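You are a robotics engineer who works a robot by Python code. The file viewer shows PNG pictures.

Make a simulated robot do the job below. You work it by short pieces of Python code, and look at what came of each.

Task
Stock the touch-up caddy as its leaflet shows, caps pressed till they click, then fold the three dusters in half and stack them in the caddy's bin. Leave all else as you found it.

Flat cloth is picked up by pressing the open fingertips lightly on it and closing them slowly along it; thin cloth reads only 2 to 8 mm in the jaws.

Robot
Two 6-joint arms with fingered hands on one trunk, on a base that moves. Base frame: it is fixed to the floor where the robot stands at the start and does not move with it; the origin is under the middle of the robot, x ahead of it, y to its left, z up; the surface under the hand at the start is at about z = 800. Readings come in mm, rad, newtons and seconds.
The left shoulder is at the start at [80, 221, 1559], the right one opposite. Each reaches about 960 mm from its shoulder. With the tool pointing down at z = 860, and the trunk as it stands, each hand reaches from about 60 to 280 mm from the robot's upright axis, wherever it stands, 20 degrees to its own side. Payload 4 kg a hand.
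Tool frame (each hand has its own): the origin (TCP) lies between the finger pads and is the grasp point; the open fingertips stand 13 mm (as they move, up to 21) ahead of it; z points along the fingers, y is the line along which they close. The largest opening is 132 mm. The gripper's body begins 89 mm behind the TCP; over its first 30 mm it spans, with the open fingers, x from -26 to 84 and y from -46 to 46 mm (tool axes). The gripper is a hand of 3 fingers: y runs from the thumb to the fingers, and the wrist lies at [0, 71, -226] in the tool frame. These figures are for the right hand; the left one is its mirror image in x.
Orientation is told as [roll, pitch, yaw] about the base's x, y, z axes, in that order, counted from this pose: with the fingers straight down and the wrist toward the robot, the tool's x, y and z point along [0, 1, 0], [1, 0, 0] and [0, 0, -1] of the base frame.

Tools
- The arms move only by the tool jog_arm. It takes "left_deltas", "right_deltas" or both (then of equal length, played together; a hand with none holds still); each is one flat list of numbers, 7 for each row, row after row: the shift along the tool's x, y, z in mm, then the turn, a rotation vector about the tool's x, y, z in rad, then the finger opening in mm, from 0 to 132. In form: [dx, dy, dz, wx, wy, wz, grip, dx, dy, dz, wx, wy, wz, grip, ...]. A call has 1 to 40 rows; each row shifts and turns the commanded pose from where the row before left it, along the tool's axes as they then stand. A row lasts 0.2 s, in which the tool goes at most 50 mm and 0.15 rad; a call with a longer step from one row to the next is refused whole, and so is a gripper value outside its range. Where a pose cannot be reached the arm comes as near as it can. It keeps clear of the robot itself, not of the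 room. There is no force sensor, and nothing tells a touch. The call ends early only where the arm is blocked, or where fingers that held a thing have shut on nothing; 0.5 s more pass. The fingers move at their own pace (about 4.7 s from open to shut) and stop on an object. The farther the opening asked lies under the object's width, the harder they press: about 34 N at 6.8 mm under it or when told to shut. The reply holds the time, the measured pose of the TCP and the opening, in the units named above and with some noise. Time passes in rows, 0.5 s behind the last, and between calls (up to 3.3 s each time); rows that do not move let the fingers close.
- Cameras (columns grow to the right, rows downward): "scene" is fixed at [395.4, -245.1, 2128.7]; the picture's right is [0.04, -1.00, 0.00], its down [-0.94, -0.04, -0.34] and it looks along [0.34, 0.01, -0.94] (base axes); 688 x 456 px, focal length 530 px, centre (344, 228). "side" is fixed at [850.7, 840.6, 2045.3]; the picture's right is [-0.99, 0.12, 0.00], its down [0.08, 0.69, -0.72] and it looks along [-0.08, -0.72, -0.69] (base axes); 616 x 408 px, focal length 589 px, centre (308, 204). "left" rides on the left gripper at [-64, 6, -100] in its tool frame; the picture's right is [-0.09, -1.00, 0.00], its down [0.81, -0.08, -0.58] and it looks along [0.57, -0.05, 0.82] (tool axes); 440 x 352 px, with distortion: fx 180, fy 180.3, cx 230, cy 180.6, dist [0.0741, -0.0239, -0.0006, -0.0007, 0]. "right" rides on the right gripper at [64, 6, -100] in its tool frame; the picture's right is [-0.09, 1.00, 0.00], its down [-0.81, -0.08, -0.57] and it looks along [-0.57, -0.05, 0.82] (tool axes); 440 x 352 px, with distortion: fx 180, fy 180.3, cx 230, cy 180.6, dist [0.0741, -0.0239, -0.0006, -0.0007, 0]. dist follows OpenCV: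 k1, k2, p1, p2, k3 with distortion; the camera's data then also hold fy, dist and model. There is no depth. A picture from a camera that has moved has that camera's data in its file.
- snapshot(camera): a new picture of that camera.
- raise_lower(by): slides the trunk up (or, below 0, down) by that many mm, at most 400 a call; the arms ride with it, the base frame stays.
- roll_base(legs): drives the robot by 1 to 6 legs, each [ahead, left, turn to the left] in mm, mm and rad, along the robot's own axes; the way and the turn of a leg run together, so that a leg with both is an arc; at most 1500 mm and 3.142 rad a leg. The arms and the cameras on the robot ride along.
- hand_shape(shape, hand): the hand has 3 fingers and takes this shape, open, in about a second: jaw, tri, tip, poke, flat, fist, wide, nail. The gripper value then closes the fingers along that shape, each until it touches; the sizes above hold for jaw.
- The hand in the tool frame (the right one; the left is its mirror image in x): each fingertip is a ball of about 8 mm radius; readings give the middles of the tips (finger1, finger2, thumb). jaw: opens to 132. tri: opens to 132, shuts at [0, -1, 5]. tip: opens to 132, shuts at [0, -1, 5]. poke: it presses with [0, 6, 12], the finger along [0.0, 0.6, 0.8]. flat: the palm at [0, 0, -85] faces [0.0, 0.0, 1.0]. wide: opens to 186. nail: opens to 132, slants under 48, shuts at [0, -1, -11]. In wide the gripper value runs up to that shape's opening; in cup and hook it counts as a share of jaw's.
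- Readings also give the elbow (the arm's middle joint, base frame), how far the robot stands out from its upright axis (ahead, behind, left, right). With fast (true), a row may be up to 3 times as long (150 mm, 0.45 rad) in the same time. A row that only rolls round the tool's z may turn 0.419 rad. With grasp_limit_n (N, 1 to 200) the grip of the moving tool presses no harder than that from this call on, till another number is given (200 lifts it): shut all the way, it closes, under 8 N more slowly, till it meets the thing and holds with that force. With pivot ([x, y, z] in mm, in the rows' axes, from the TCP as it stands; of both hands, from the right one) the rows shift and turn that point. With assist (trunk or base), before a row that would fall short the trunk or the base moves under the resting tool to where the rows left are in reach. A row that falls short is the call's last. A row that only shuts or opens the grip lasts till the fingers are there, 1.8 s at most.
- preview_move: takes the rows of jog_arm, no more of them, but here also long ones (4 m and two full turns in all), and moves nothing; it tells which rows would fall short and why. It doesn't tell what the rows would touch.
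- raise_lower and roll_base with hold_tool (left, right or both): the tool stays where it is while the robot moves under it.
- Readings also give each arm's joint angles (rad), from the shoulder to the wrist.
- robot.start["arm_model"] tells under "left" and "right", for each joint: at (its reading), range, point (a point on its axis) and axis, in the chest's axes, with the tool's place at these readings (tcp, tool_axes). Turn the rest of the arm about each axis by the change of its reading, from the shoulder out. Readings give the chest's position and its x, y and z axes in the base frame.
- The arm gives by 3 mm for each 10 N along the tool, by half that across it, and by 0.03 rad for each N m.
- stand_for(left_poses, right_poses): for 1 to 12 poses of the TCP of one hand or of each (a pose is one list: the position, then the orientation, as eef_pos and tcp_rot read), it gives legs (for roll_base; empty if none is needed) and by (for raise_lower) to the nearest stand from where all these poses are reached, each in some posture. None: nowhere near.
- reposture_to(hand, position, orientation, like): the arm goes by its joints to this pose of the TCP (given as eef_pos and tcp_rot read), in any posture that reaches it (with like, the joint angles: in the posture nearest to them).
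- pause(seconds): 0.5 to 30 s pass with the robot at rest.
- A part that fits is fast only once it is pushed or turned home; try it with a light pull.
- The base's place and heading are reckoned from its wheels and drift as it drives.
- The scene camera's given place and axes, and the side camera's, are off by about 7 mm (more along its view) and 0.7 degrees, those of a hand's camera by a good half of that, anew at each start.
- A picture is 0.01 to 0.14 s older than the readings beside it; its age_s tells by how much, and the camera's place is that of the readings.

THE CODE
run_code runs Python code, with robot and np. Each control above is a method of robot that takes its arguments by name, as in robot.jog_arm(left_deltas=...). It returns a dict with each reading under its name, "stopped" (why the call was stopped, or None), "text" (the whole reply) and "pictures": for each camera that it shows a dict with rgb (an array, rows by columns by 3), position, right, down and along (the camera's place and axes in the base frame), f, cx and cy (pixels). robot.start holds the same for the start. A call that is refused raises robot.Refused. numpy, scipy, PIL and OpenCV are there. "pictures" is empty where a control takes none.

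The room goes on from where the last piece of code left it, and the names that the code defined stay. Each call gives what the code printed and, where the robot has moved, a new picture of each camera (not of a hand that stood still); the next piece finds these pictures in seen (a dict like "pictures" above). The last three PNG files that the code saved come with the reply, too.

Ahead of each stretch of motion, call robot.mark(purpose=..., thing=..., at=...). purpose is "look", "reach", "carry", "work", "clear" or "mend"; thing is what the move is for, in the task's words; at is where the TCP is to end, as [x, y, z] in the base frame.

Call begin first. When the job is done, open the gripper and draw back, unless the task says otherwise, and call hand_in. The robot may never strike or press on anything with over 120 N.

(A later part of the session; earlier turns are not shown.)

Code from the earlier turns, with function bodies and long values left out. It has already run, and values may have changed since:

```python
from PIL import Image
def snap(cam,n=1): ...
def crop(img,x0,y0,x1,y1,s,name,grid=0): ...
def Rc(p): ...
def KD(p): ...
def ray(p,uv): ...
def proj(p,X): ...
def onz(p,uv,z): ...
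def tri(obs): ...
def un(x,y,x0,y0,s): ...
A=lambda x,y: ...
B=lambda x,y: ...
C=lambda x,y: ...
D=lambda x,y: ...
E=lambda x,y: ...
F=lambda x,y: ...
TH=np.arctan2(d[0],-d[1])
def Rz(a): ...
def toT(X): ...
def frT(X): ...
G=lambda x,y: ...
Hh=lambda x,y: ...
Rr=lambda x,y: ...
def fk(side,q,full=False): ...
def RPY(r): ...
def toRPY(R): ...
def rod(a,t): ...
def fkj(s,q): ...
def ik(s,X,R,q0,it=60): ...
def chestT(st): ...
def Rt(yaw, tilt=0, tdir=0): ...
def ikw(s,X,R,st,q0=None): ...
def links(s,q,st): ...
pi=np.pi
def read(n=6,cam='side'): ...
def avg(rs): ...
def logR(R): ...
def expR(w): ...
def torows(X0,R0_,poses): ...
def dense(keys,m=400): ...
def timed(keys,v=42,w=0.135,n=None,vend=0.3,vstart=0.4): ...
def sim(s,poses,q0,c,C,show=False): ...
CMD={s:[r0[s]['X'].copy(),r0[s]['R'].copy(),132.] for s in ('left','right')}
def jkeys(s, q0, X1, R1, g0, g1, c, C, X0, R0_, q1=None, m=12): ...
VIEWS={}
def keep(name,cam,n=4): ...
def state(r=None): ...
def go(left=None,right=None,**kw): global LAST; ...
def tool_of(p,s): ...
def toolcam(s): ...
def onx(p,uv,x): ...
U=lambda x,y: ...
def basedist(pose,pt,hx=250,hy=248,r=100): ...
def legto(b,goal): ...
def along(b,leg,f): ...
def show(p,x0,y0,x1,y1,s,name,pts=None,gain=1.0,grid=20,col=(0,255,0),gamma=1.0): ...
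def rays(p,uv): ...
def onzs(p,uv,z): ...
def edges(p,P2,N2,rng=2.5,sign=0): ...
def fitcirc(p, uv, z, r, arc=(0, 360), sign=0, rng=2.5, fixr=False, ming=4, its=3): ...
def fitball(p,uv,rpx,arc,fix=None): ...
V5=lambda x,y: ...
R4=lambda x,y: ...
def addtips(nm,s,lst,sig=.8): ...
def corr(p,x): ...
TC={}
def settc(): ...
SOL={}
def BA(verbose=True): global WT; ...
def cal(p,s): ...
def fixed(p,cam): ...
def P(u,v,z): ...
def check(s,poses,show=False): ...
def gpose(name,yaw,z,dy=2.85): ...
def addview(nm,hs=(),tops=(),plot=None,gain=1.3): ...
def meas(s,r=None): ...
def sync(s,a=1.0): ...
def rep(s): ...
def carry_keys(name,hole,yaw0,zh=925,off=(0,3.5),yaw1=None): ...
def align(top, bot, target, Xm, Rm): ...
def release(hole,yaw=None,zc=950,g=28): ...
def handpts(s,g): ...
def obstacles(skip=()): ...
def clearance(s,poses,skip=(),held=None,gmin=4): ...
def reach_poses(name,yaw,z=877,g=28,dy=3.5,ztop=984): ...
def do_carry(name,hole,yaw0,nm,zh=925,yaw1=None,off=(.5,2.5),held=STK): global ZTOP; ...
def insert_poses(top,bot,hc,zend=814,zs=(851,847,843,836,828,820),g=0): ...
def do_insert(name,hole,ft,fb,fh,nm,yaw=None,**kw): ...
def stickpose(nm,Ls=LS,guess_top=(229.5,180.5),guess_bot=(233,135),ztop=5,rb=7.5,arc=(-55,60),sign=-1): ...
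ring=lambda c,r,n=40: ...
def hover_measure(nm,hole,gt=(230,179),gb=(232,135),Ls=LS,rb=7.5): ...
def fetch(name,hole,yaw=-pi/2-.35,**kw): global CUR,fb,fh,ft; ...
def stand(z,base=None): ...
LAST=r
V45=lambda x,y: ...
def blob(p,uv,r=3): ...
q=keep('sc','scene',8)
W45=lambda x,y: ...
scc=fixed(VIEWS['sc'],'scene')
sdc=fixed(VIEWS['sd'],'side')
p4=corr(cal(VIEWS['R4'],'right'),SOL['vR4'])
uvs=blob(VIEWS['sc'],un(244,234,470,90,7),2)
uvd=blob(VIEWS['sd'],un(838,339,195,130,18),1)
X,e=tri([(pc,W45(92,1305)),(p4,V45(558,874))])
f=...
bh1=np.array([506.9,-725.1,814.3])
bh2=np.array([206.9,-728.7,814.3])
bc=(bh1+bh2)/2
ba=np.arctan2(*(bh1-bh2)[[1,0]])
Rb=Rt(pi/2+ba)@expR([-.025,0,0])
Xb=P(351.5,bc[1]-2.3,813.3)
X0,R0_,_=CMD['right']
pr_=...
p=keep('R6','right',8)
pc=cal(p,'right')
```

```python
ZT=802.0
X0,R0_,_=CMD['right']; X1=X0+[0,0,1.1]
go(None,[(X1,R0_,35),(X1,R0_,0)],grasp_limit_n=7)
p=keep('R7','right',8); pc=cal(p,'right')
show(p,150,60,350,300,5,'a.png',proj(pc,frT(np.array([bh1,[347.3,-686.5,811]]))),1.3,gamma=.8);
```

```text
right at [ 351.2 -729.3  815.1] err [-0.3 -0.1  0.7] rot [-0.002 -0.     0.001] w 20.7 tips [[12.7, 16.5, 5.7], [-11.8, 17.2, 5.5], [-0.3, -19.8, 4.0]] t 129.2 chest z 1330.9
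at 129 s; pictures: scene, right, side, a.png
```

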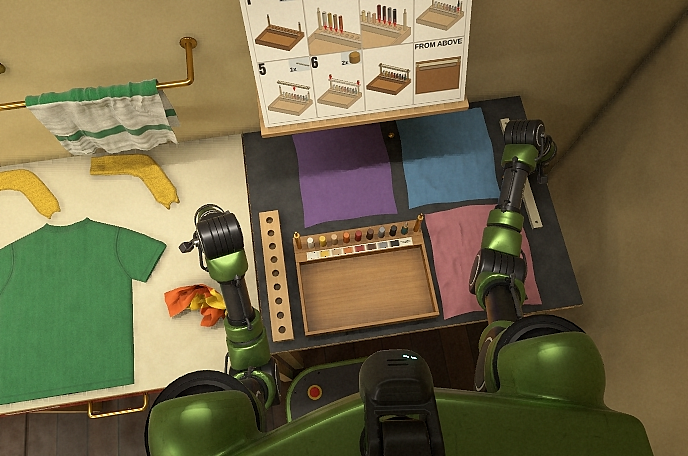

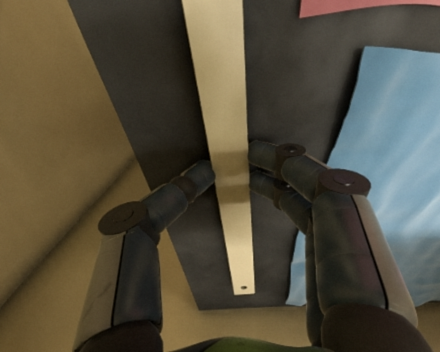

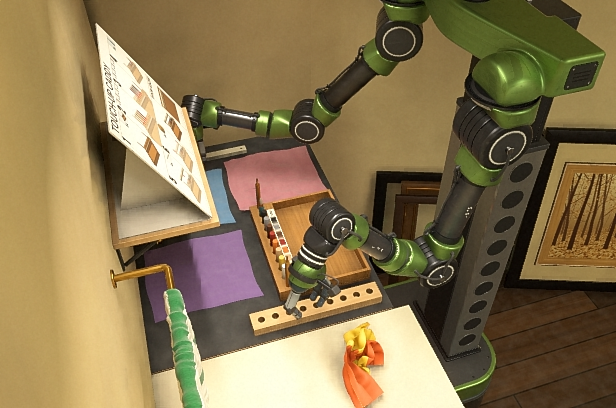

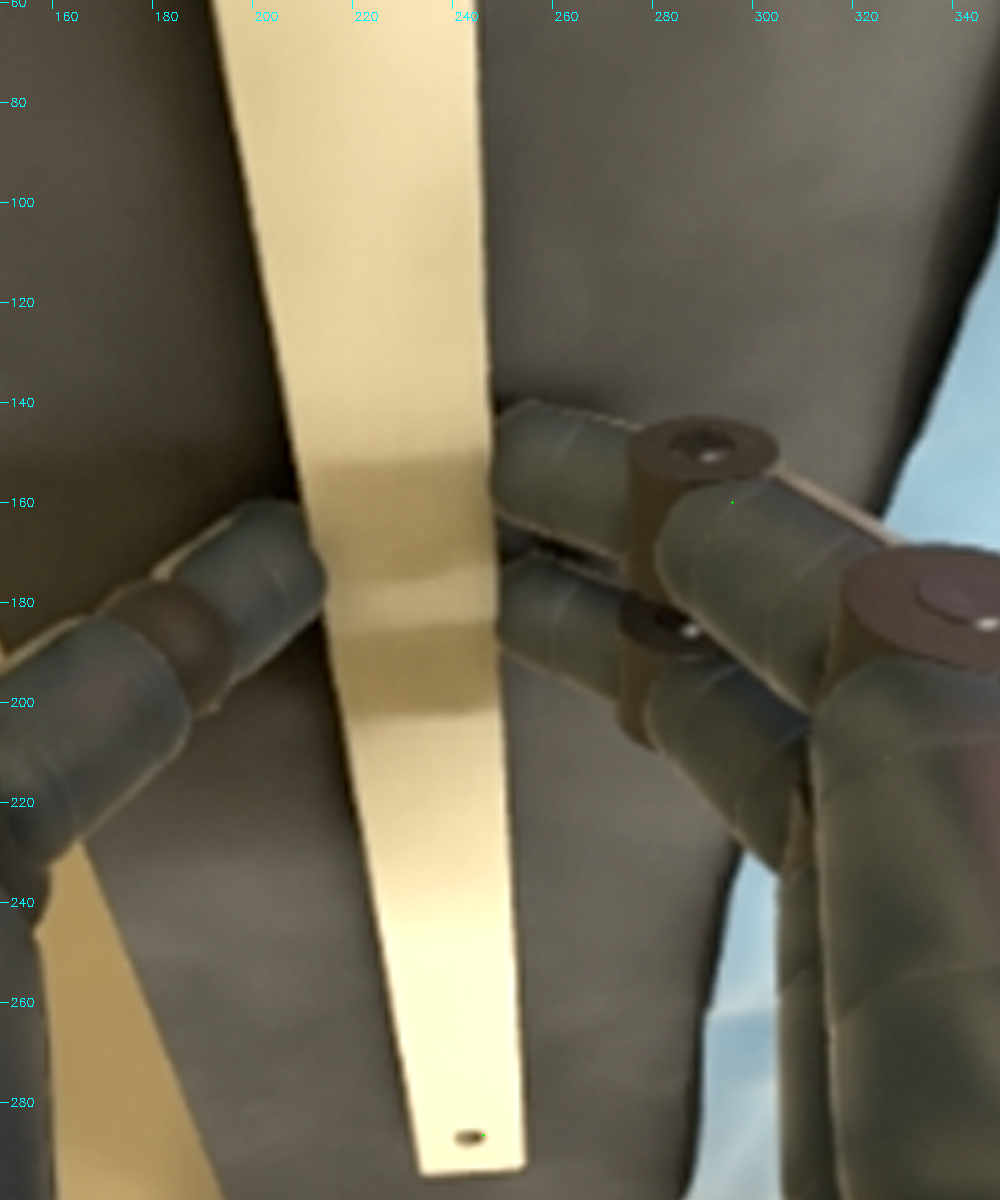

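```python
X0,R0_,_=CMD['right']
robot.mark(purpose='carry',thing='bar',at=list(map(float,P(227.7,-256.6,949))))
go(None,[(X0+[0,0,z],R0_,0) for z in (3,9,17,27,37,44)])
p=keep('R8','right',8); pc=cal(p,'right')
show(p,150,60,350,300,5,'a.png',None,1.3,gamma=.8)
q=keep('sd','side',8); show(q,195,115,260,170,14,'b.png',None,1,5)
q=keep('sc','scene',8); show(q,470,90,580,240,7,'c.png',None,1.2,10);
```

```text
right at [ 351.  -728.7  858.7] err [-0.5  0.5  0.3] rot [-0.001 -0.     0.001] w 20.5 tips [[12.7, 16.5, 5.7], [-11.8, 17.2, 5.5], [-0.3, -19.8, 4.0]] t 130.9 chest z 1330.9
at 131 s; pictures: scene, right, side, a.png, b.png, c.png
```

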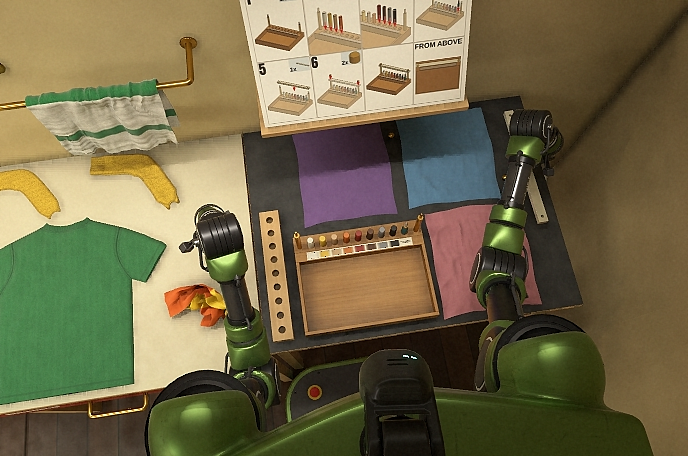

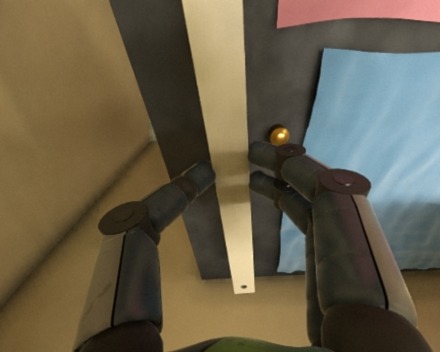

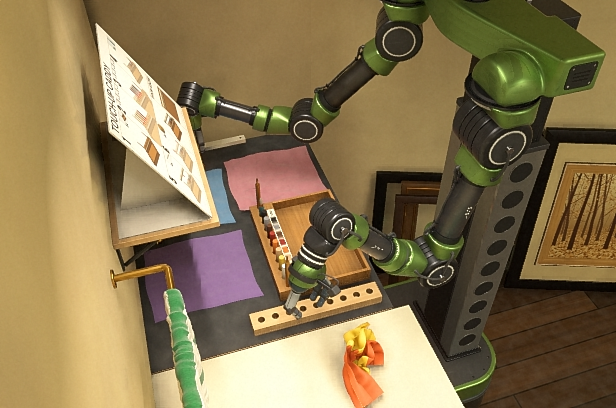

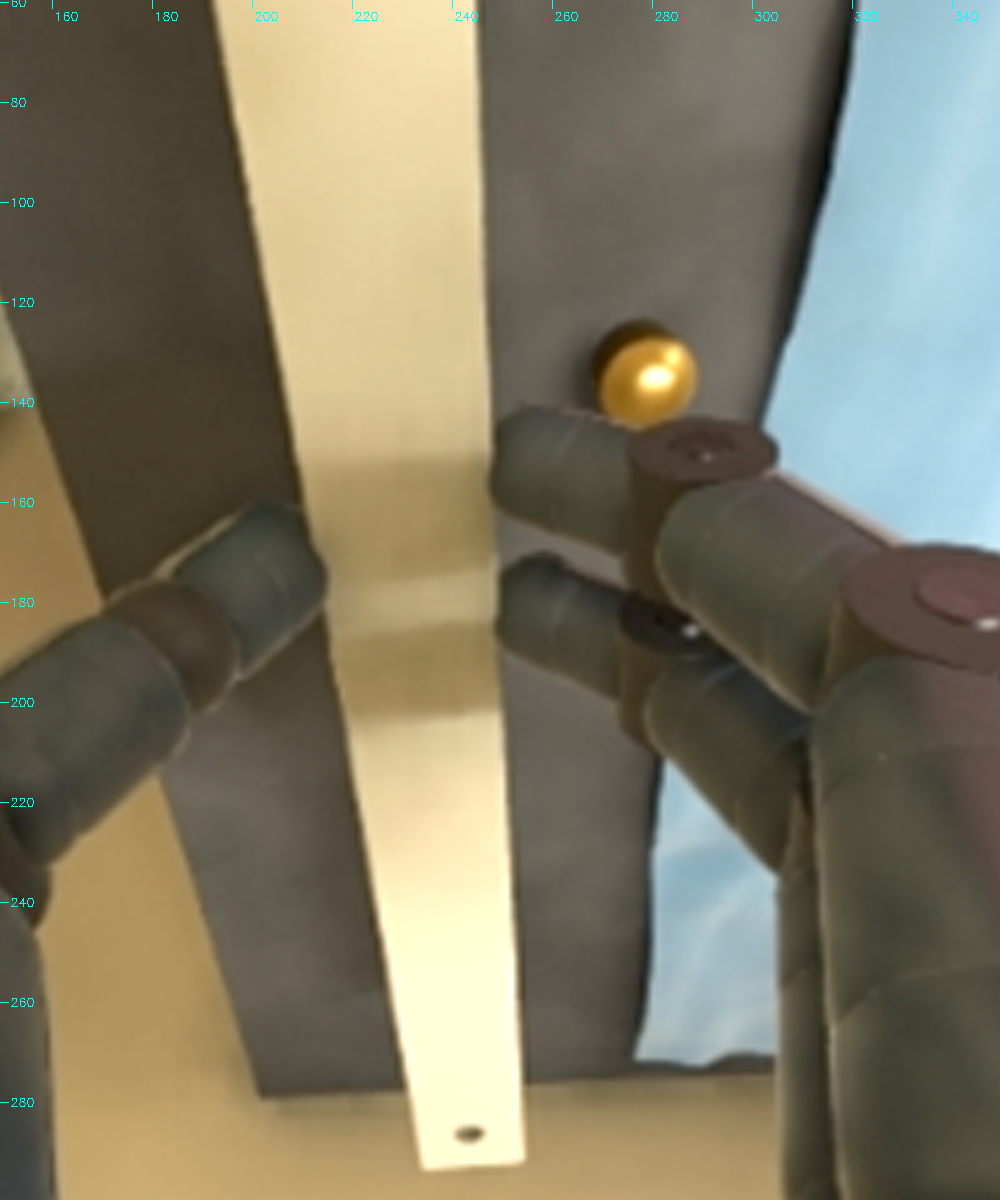

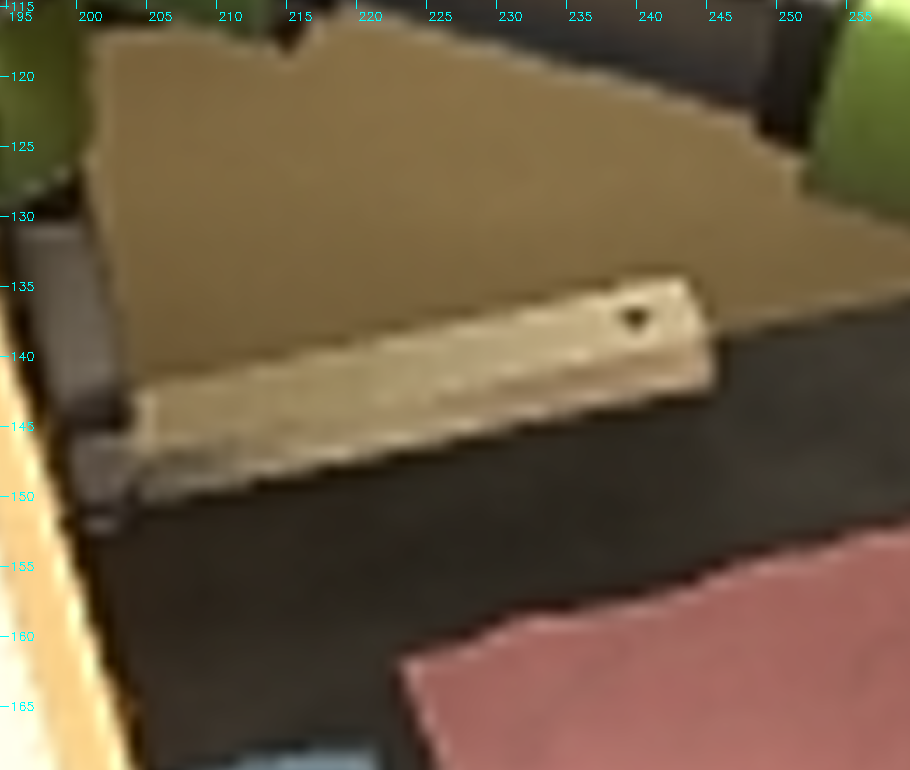

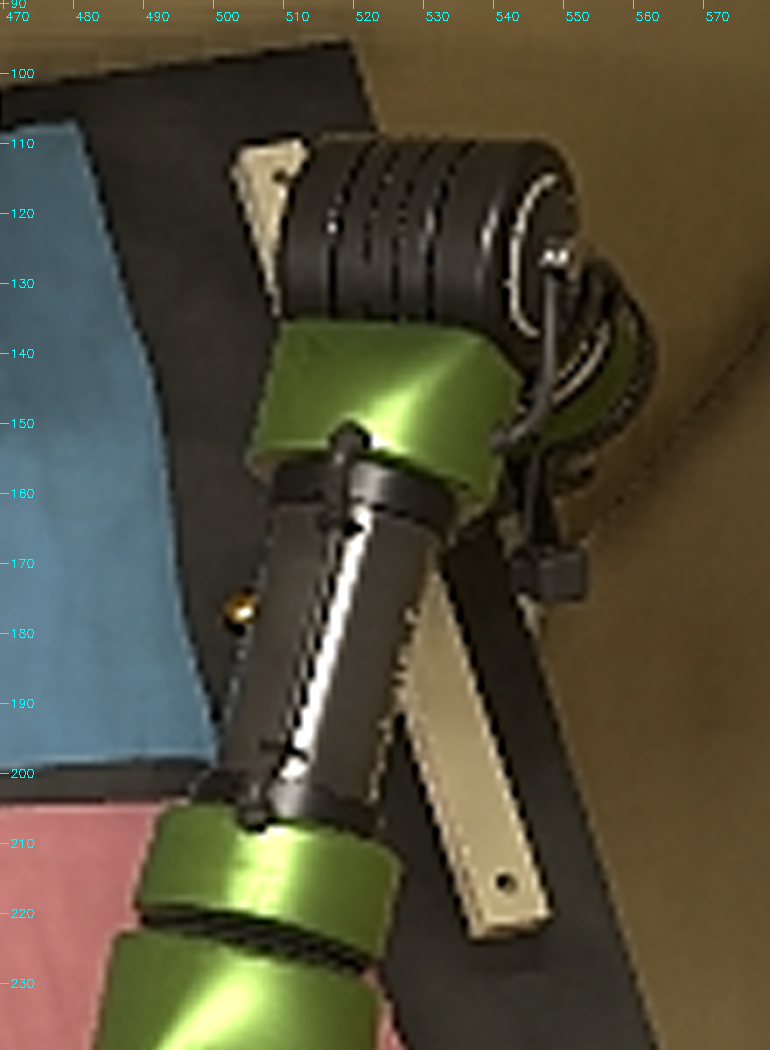

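```python
def bar_in_view(nm,z=814.3):
    p=VIEWS[nm]; pc=cal(p,'right'); Xm,Rm=tool_of(p,'right')
    f=fitcirc(pc,un(469,1137,150,60,5),z,3.4,sign=1,rng=1.5)
    E=[]
    for ys,xf,sg in ((np.r_[5:135:6,200:285:6],lambda y:187.5+(y-5)*(233-187.5)/(290-5),-1),(np.r_[5:135:6,200:285:6],lambda y:243+(y-5)*(254-243)/285,1)):
        P2=np.c_[xf(ys),ys].astype(float); Eo,g=edges(p,P2,np.tile([sg*1.,0],(len(ys),1)),4,-1); Q=toT(onzs(pc,Eo[g>10],z)); k=np.polyfit(Q[:,0],Q[:,1],1); E.append(k); print(k,np.std(Q[:,1]-np.polyval(k,Q[:,0])).round(2))
    k=(E[0]+E[1])/2; h1=toT(f['c']); print('width',np.polyval(E[1]-E[0],350),'hole off axis',h1[1]-np.polyval(k,h1[0]))
    h1[1]=.5*(h1[1]+np.polyval(k,h1[0])); u2=h1[0]-300*np.cos(k[0]); h2=np.array([u2,np.polyval(k,u2),z])
    return Rm.T@(frT(h1)-Xm),Rm.T@(frT(h2)-Xm),f['uv'],h1,h2
a1,a2,uv7,h1,h2=bar_in_view('R7'); print(a1,a2,h1,h2,uv7)
uv8=fitcirc(cal(VIEWS['R8'],'right'),un(469,1133,150,60,5),858,3.4,sign=1,rng=1.5)['uv']; print(uv8)
tc=corr(TC['right'],SOL['right']); far=onx(tc,uv8,a1[0]); far0=onx(tc,uv7,a1[0]); print(far,far0)
sag=far[2]-far0[2]; b1=a1+[0,far[1]-far0[1],sag]; b2=a2+[0,-(far[1]-far0[1]),-sag*.8]; print(b1,b2)
Xm,Rm=meas('right'); scc=fixed(VIEWS['sc'],'scene'); sdc=fixed(VIEWS['sd'],'side')
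X,e=tri([(scc,blob(VIEWS['sc'],un(506,881,470,90,7),2)),(sdc,blob(VIEWS['sd'],un(636,318,195,115,14),1))]); print('near hole by fixed cams',Rm.T@(X-Xm),e)
```

```text
[   0.012 -746.85 ] 0.07
[   0.014 -723.116] 0.08
width 24.23538519927803 hole off axis -0.13910331355975813
[-156.501   -1.294    0.77 ] [143.498  -1.089   0.775] [ 507.667 -728.481  814.3  ] [ 207.692 -732.295  814.3  ] [243.292 287.104]
[243.352 286.366]
[-156.501   -1.258    1.691] [-156.501   -1.373    0.91 ]
[-156.501   -1.179    1.551] [143.498  -1.203   0.15 ]
near hole by fixed cams [144.984   0.493  -1.907] [0.2, 0.2]
at 131 s; pictures: none, as the robot has not moved
```

```python
_,R7=tool_of(VIEWS['R7'],'right'); nup=R7.T@np.array([0,0,1.])
def barpose(b1,b2,nup,ztop,pL=None,pR=None):
    pL=frT((*WT['pinL'][:2],ztop)) if pL is None else np.r_[pL[:2],ztop]; pR=frT((*WT['pinR'][:2],ztop)) if pR is None else np.r_[pR[:2],ztop]
    e=(b1-b2)/np.linalg.norm(b1-b2); n=nup-e*(e@nup); n/=np.linalg.norm(n); E=(pL-pR)/np.linalg.norm(pL-pR); N=np.array([0,0,1.])
    R=np.c_[E,N,np.cross(E,N)]@np.c_[e,n,np.cross(e,n)].T
    return (pL+pR)/2-R@(b1+b2)/2,R
Xh,Rh=barpose(b1,b2,nup,975.5); print(toT(Xh),toRPY(Rh)-[0,0,TH])
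X0,R0_,_=CMD['right']; Rf=lambda f:R0_@expR(logR(R0_.T@Rh)*f)
ks=[(X0,R0_,0),(P(330,-705,935),Rf(.1),0),(P(280,-590,992),Rf(.42),0),(P(238,-390,1000),Rf(.85),0),(Xh+Rz(TH)@[0,-6,16],Rf(.995),0),(Xh,Rh,0)]
pr_=timed(ks,v=36,w=.11,vstart=.25,vend=.15); Q,L=check('right',pr_)
BAR=np.array([[x,y-1,7,6.5] for x in np.linspace(-166,153,40) for y in(-6,6)])
cl=clearance('right',pr_,held=BAR,gmin=20); print(L[:,5].round(0)[::2])
print(robot.preview_move(right_deltas=torows(*CMD['right'][:2],pr_))['text'])
```

```text
[ 226.514 -263.103  976.348] [-0.005 -0.023 -3.147]
right n 20 err 0.0 maxdq 0.12 qmin [-0.43  0.21  1.29 -0.59 -1.86 -2.91] qmax [ 0.44  0.58  2.29 -0.24 -1.53 -2.12] elbow zmin 973 wrist umax 346
clearance {'pinL': 6.8, 'pinR': 5.4}
[[ 346. -662. 1100.]
 [ 324. -646. 1154.]
 [ 289. -611. 1191.]
 [ 255. -564. 1214.]
 [ 227. -516. 1222.]
 [ 203. -466. 1225.]
 [ 184. -413. 1227.]
 [ 171. -358. 1227.]
 [ 163. -298. 1225.]
 [ 161. -266. 1213.]]
every row is in reach
right fingertips at the last pose, as now bent (base frame): [[794.0, -278.0, 971.0], [789.0, -254.0, 971.0], [828.0, -259.0, 972.0]]
at 131 s; pictures: scene, side
```

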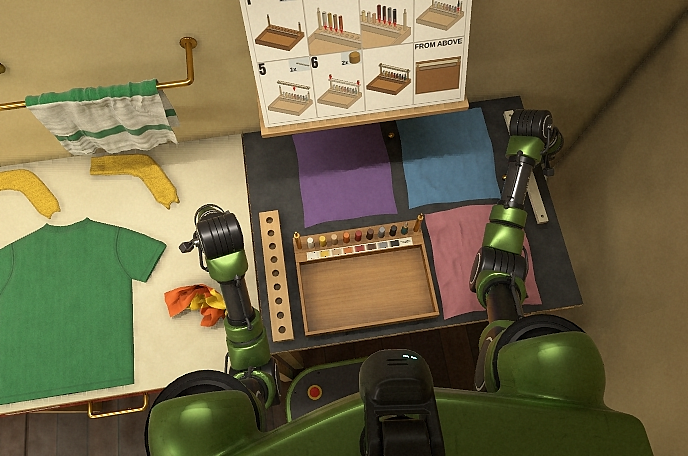

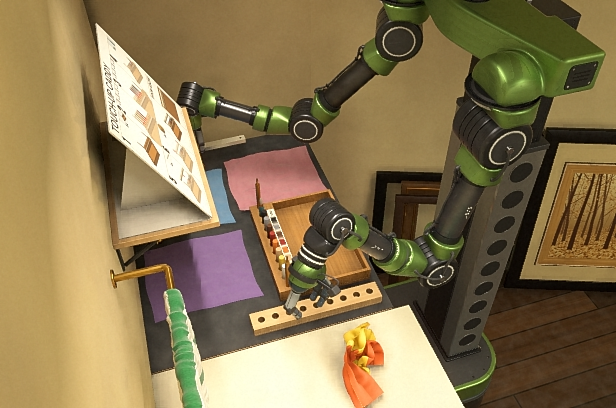

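```python
keep('scP','scene',12); keep('sdP','side',12); keep('LP','left',8)
go(None,pr_)
p=keep('R9','right',10); pc=cal(p,'right')
show(p,140,0,340,330,3.6,'a.png',proj(pc,frT(np.array([[*WT['pinL'][:2],975.5],WT['pinL'],WT['purFL'],WT['purFR']]))),1.2)
q=keep('sc','scene',12); qc=fixed(q,'scene'); tg=frT(np.array([[*WT['pinL'][:2],975.5],[*WT['pinR'][:2],975.5]]))
show(q,280,190,440,260,9,'b.png',proj(qc,tg),1,10)
q=keep('sd','side',12); qc=fixed(q,'side'); show(q,235,150,315,290,8,'c.png',proj(qc,tg),1,10);
```

```text
right at [ 225.8 -261.6  976.7] err [-0.8  1.5  0.4] rot [ 0.002 -0.002  0.003] w 20.5 tips [[12.7, 16.5, 5.7], [-11.8, 17.2, 5.5], [-0.3, -19.8, 4.0]] t 135.4 chest z 1330.9
at 135 s; pictures: scene, right, side, a.png, b.png, c.png
```

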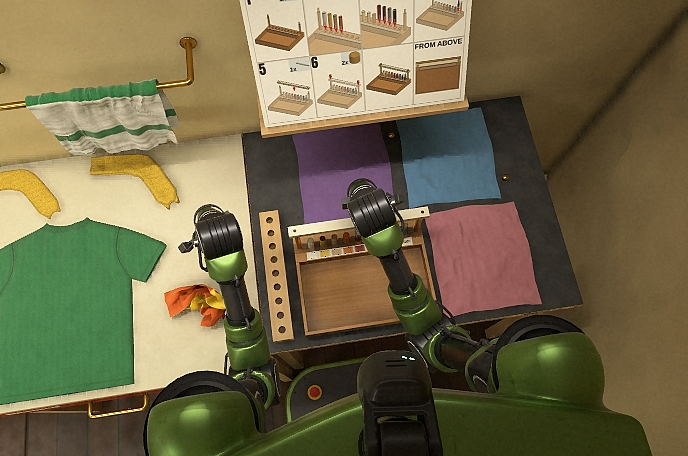

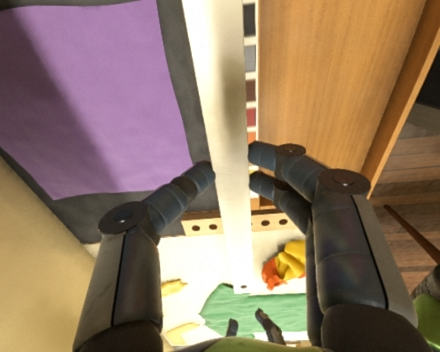

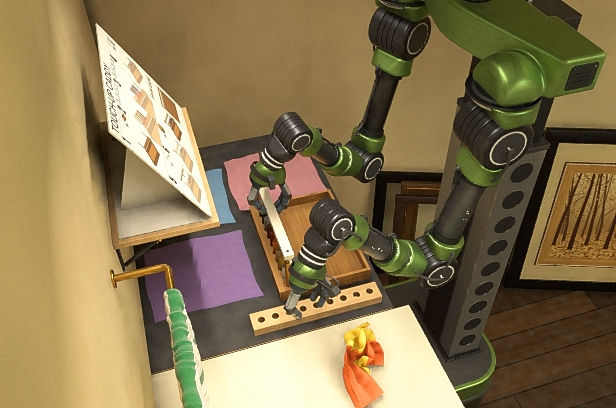

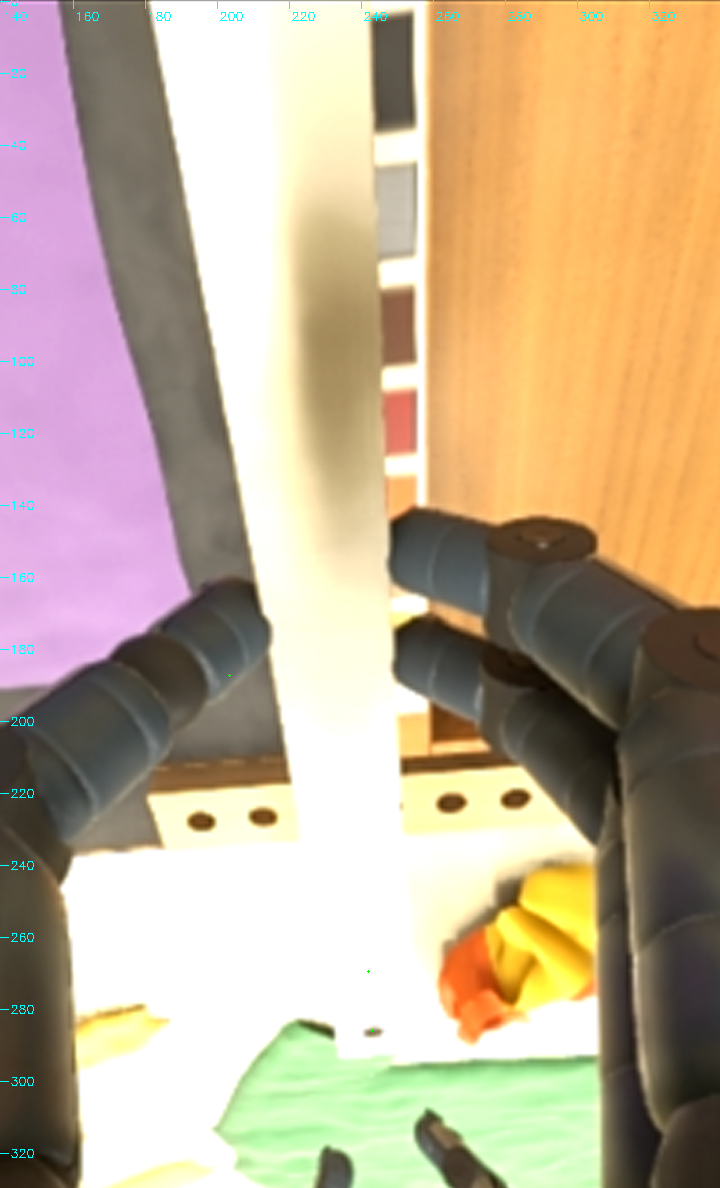

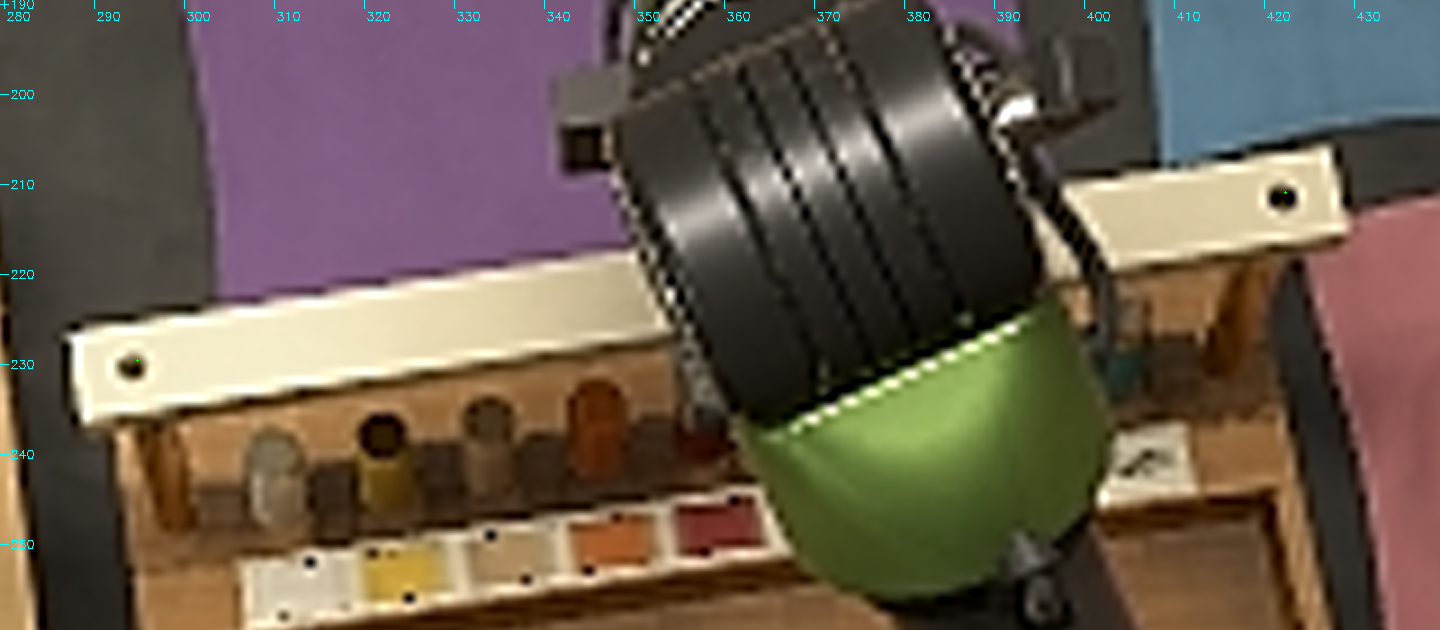

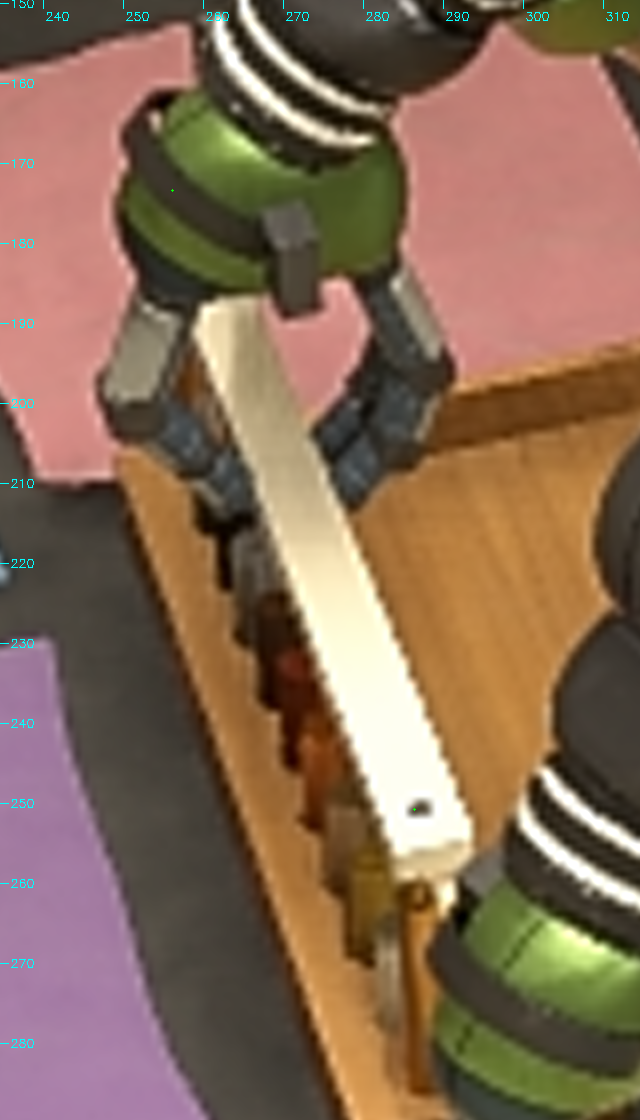

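```python
scc=fixed(VIEWS['sc'],'scene'); sdc=fixed(VIEWS['sd'],'side'); Xm,Rm=meas('right')
uL=blob(VIEWS['sc'],un(132,366,280,190,9),2); uR=blob(VIEWS['sc'],un(1283,197,280,190,9),2); dL=blob(VIEWS['sd'],un(420,807,235,150,8),2)
XL,e=tri([(scc,uL),(sdc,dL)]); print('left hole tri',toT(XL)-WT['pinL'],e)
print('model L',toT(Xm+Rm@b1)-WT['pinL'],'R',toT(Xm+Rm@b2)-WT['pinR'])
for z in (974.5,976,977.5): print(z,toT(onz(scc,uL,z))-WT['pinL'],toT(onz(scc,uR,z))-WT['pinR'],np.linalg.norm(onz(scc,uL,z)-onz(scc,uR,z)))
print('far hole in hand cam',blob(VIEWS['R9'],(243.4,286.3),4),uv8)
sp=fixed(VIEWS['scP'],'scene')
for k in ('shL','shR'):
    f=fitcirc(sp,proj(sp,frT(WT[k])),WT[k][2],6.5,rng=1.2); print(k,toT(f['c'])-WT[k],f['r'],f['res'])
ims=[]
for k in ('L','R'):
    uv=proj(sp,frT(WT['pin'+k])); x,y=int(uv[0]),int(uv[1])
    ims.append(show(sp,x-8,y-6,x+8,y+14,30,'b.png',proj(sp,frT(np.array([WT['pin'+k],WT['sh'+k]]))),1,5))
Image.fromarray(np.hstack(ims)).save('b.png')
p=keep('L10','left',10); pc=cal(p,'left')
show(p,135,225,200,315,12,'a.png',proj(pc,frT(np.array([WT['pinL'],WT['shL'],[*WT['pinL'][:2],975.5]]))),1.5,5);
```

```text
left hole tri [-1.774  1.439 19.829] [0.3, 0.3]
model L [-1.302  1.581 19.576] R [-0.255  1.425 18.895]
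974.5 [-1.317  1.662 17.857] [-0.951  0.776 17.875] 300.7331216186608
976 [-1.846  1.594 19.357] [-1.478  1.099 19.375] 300.3431939275313
977.5 [-2.375  1.527 20.857] [-2.005  1.421 20.875] 299.95326623640176
far hole in hand cam [243.232 286.293] [243.352 286.366]
shL [0.062 0.204 0.   ] 6.7533161492647755 0.07872494739828674
shR [-0.217 -0.032  0.   ] 6.816221760186336 0.05072026850696607
at 135 s; pictures: b.png, a.png
```

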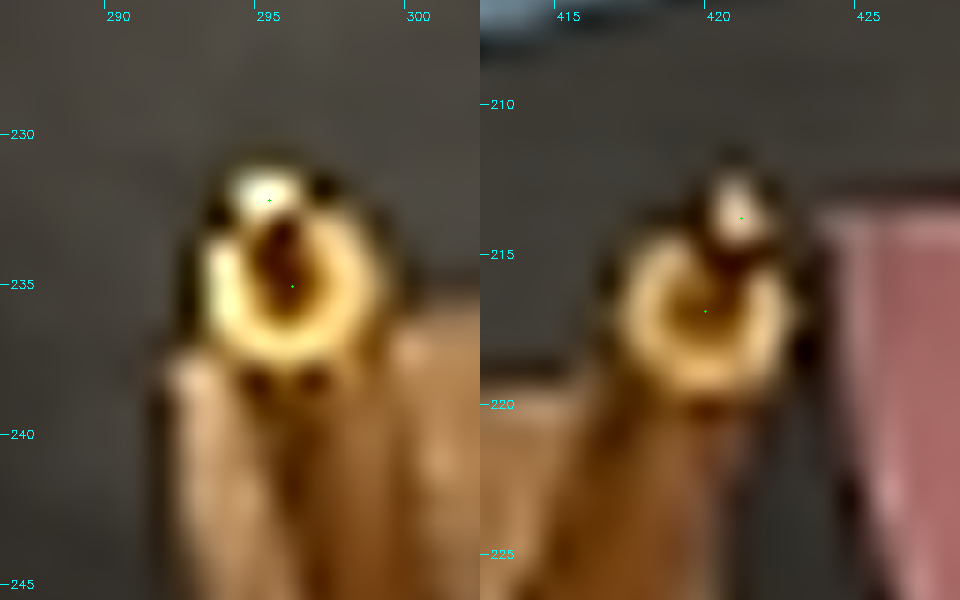

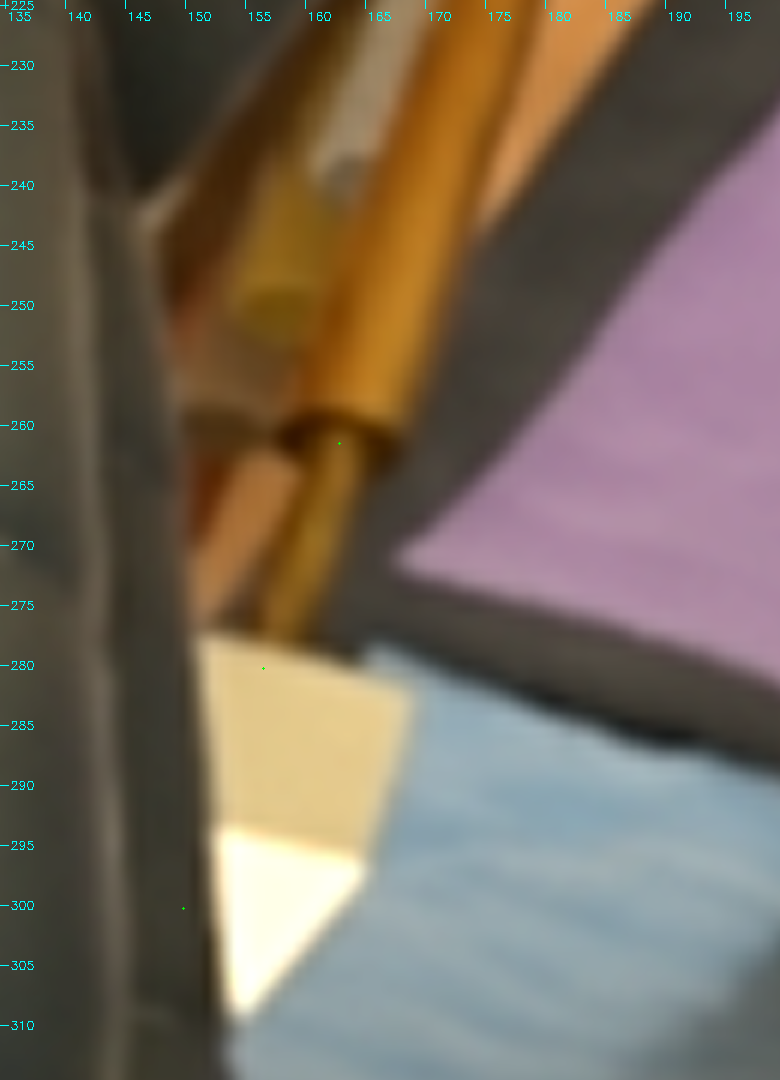

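```python
X0,R0_,_=CMD['right']; X1=X0+Rz(TH)@[1.3,-1.35,0]; R1=Rz(-.0022)@R0_
go(None,[(X1+[0,0,-z],R1,0) for z in (1.5,3.5,6,8.5,11,14)])
p=keep('R10','right',8); print('far hole in hand cam',blob(p,(243.4,286.3),4))
q=keep('sc','scene',10); qc=fixed(q,'scene'); tg=frT(np.array([[*WT['pinL'][:2],962],[*WT['pinR'][:2],962]]))
show(q,280,190,440,260,9,'b.png',proj(qc,tg),1,10)
for t in tg: print(toT(onz(qc,blob(q,proj(qc,t),2),962))-toT(t))
p=keep('L10','left',8); show(p,135,225,200,315,9,'a.png',None,1.5,5);
```

```text
right at [ 227.2 -263.4  962.8] err [-0.6  1.   0.5] rot [-0.002 -0.002  0.004] w 20.5 tips [[12.7, 16.5, 5.7], [-11.8, 17.2, 5.5], [-0.3, -19.8, 4.0]] t 137.6 chest z 1330.9
far hole in hand cam [243.227 286.306]
[-0.129 -0.398  0.   ]
[ 0.341 -1.029  0.   ]
at 138 s; pictures: scene, right, side, b.png, a.png
```

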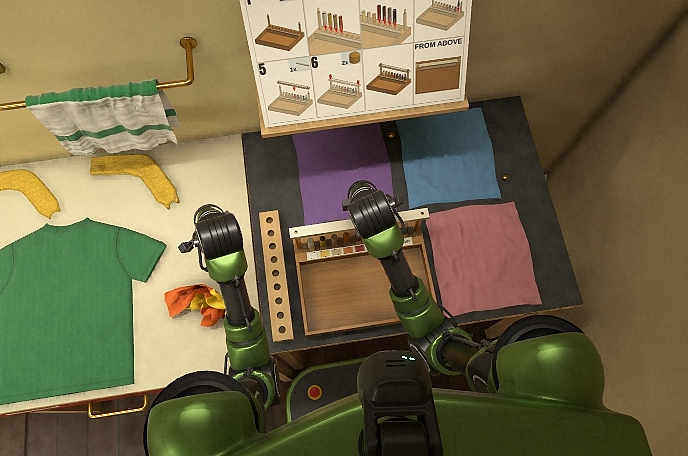

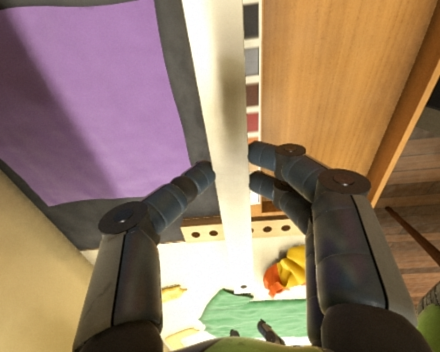

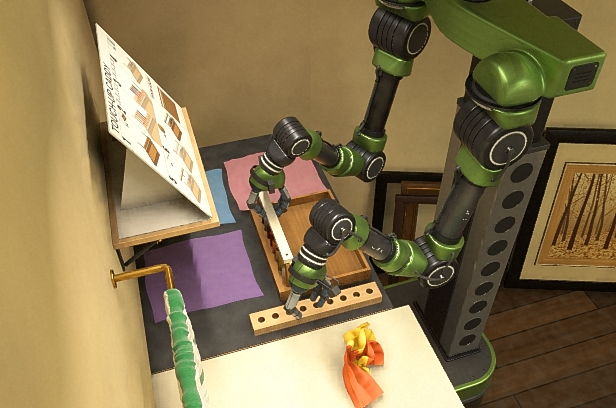

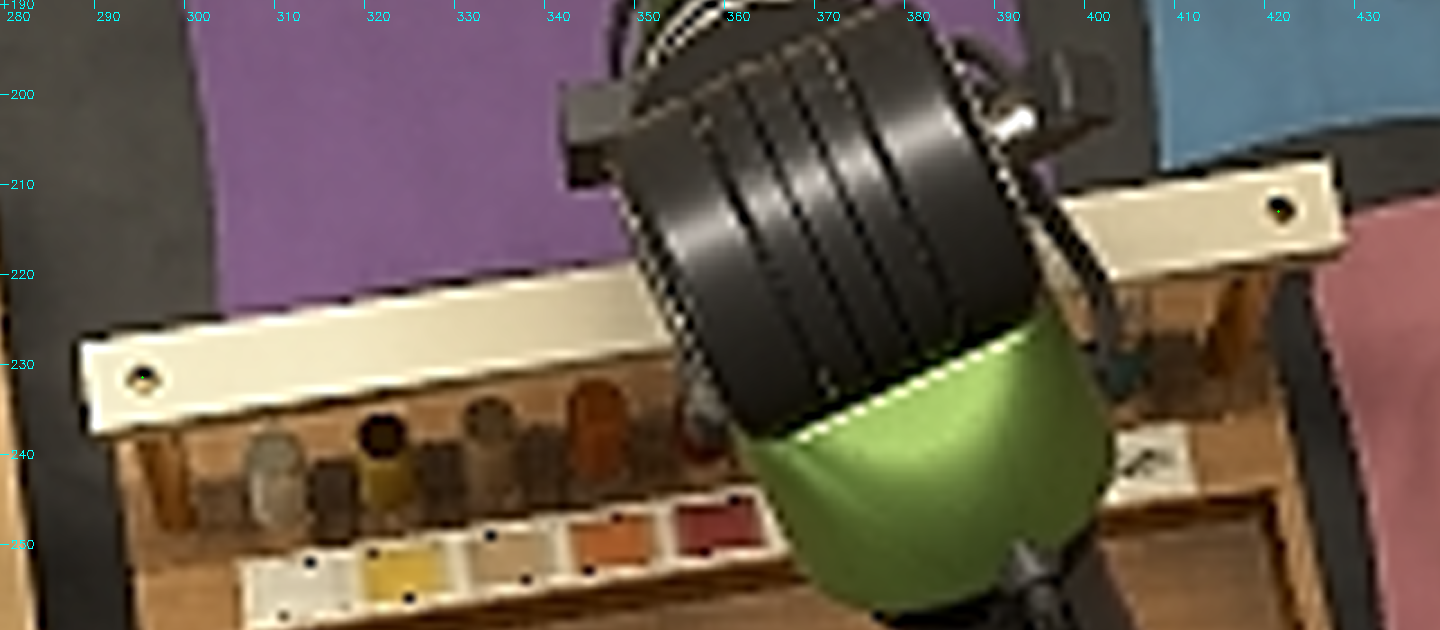

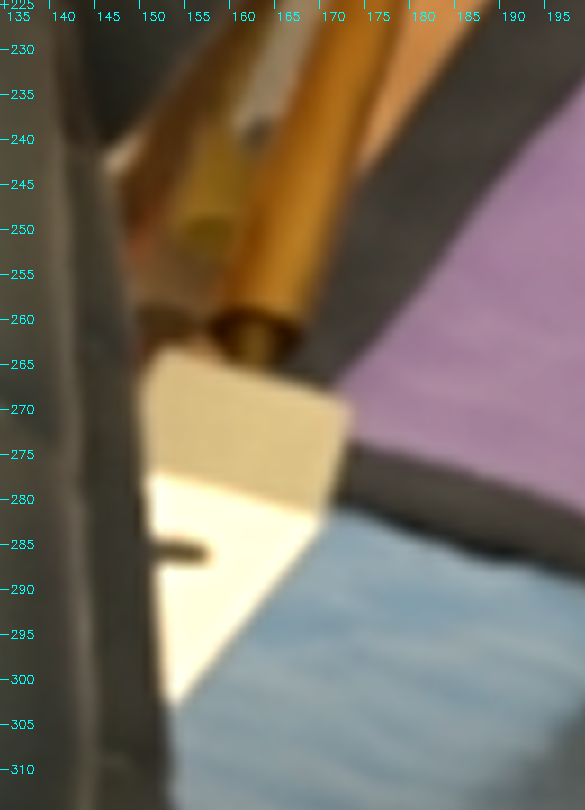

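```python
X0,R0_,_=CMD['right']; X1=X0+Rz(TH)@[0,.4,0]
go(None,[(X1+[0,0,-z],R0_,0) for z in (4,8,11.5,13.5,14.8)])
p=keep('R11','right',6); print('far hole in hand cam',blob(p,(243.4,286.3),4))
q=keep('sc','scene',10); show(q,280,190,440,260,9,'b.png',None,1,10)
p=keep('L10','left',8); show(p,135,225,200,315,9,'a.png',None,1.5,5);
```

```text
right at [ 227.1 -263.6  949.4] err [-0.7  0.5  1.9] rot [ 0.    -0.002  0.004] w 20.8 tips [[12.7, 16.5, 5.7], [-11.8, 17.2, 5.5], [-0.3, -19.8, 4.0]] t 138.9 chest z 1331.0
far hole in hand cam [243.462 288.061]
at 139 s; pictures: scene, right, side, b.png, a.png
```

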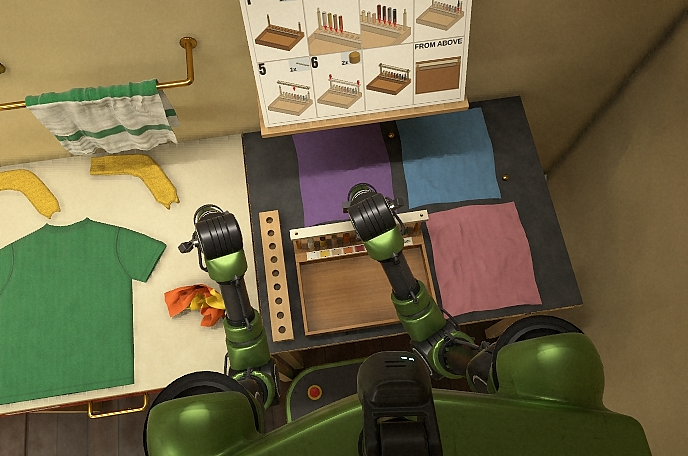

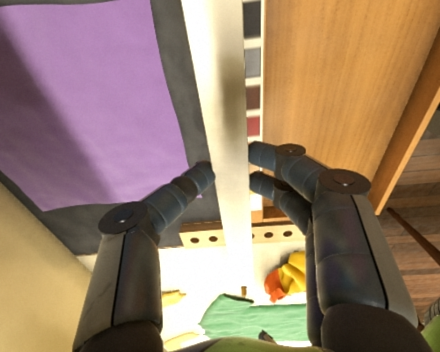

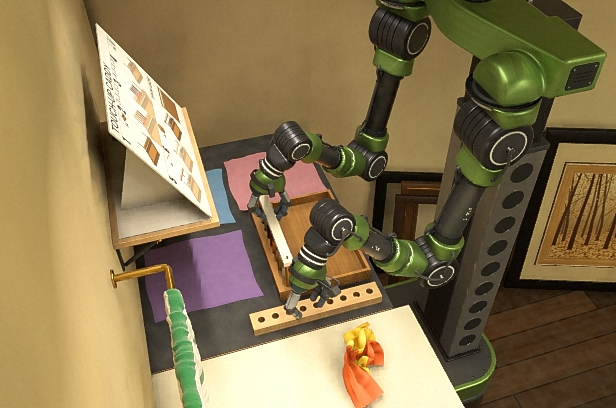

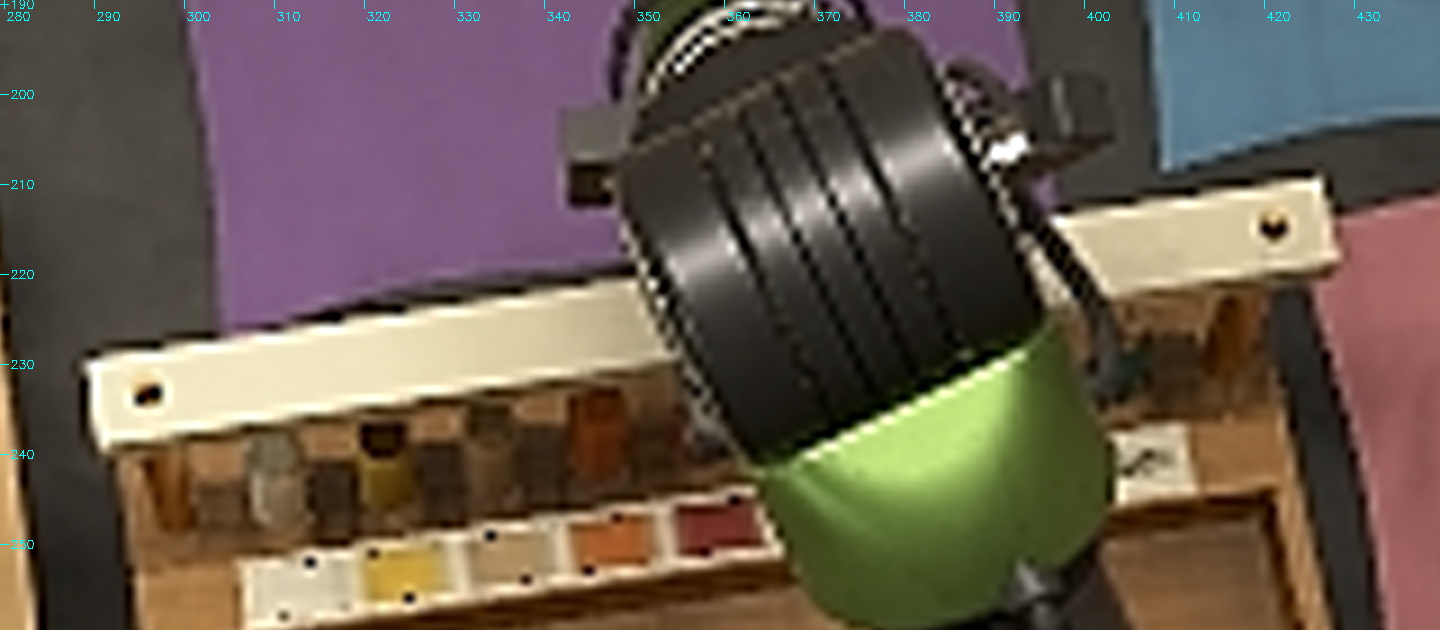

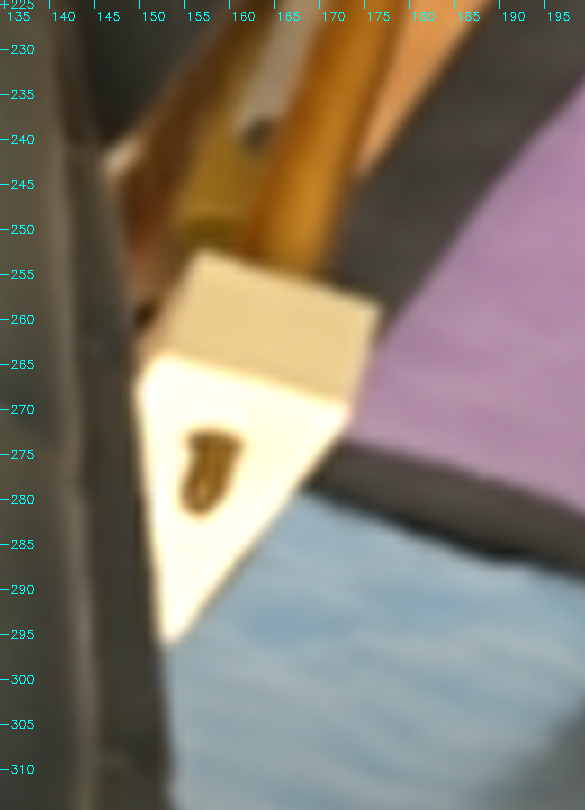

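```python
X0,R0_,_=CMD['right']; g=40
ks=[(X0+[0,0,1.2],R0_,g),(X0+[0,0,24],R0_,g),(P(228,-330,992),Rt(pi-.18),36),(P(230,-415,992),Rt(pi-.45),32)]
pr_=[(X0+[0,0,1.2],R0_,g)]+timed(ks); check('right',pr_)
robot.mark(purpose='clear',thing='bar',at=list(map(float,pr_[-1][0]))); go(None,pr_)
p=keep('R12','right',10); pc=cal(p,'right')
show(p,180,100,300,220,9,'a.png',proj(pc,frT(np.array([WT['pinR'],[*WT['pinR'][:2],948]]))),1,10)
p5=cal(VIEWS['R5'],'right'); p8=cal(VIEWS['R8'],'right')
for z in (809,810.5,812,813.5):
    f5=fitcirc(p5,W45(830,217),z,8,rng=3); f8=fitcirc(p8,un(648,380,150,60,5),z,8,rng=2); print(z,toT(f5['c']),round(f5['r'],2),toT(f8['c']),round(f8['r'],2),f8['res'])
c=toT(fitcirc(p5,W45(830,217),812,8,rng=3)['c'])
show(p5,335,15,415,85,10,'b.png',np.vstack([proj(p5,ring(frT((c[0],c[1],z)),7.9)) for z in (812,802)]),1.5,5,gamma=.7);
```

```text
right n 7 err 0.0 maxdq 0.09 qmin [-0.43  0.16  2.17 -0.36 -1.85 -2.84] qmax [-0.1   0.21  2.3  -0.27 -1.7  -2.8 ] elbow zmin 968 wrist umax 166
right at [ 229.5 -414.7  991.5] err [-0.5  0.3 -0.5] rot [0.006 0.003 0.005] w 32.5 tips [[12.1, 24.3, 4.9], [-12.9, 24.9, 4.5], [0.1, -24.3, 3.9]] t 140.7 chest z 1330.9
809 [ 347.453 -685.237  809.   ] 8.11 [ 348.682 -685.982  809.   ] 8.18 0.1466487442344526
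810.5 [ 347.342 -686.293  810.5  ] 8.0 [ 348.057 -686.384  810.5  ] 8.1 0.1466458014406885
812 [ 347.232 -687.349  812.   ] 7.89 [ 347.432 -686.786  812.   ] 8.02 0.14664578756801608
813.5 [ 347.122 -688.405  813.5  ] 7.78 [ 346.807 -687.188  813.5  ] 7.94 0.14664191477090657
at 141 s; pictures: scene, right, side, a.png, b.png
```

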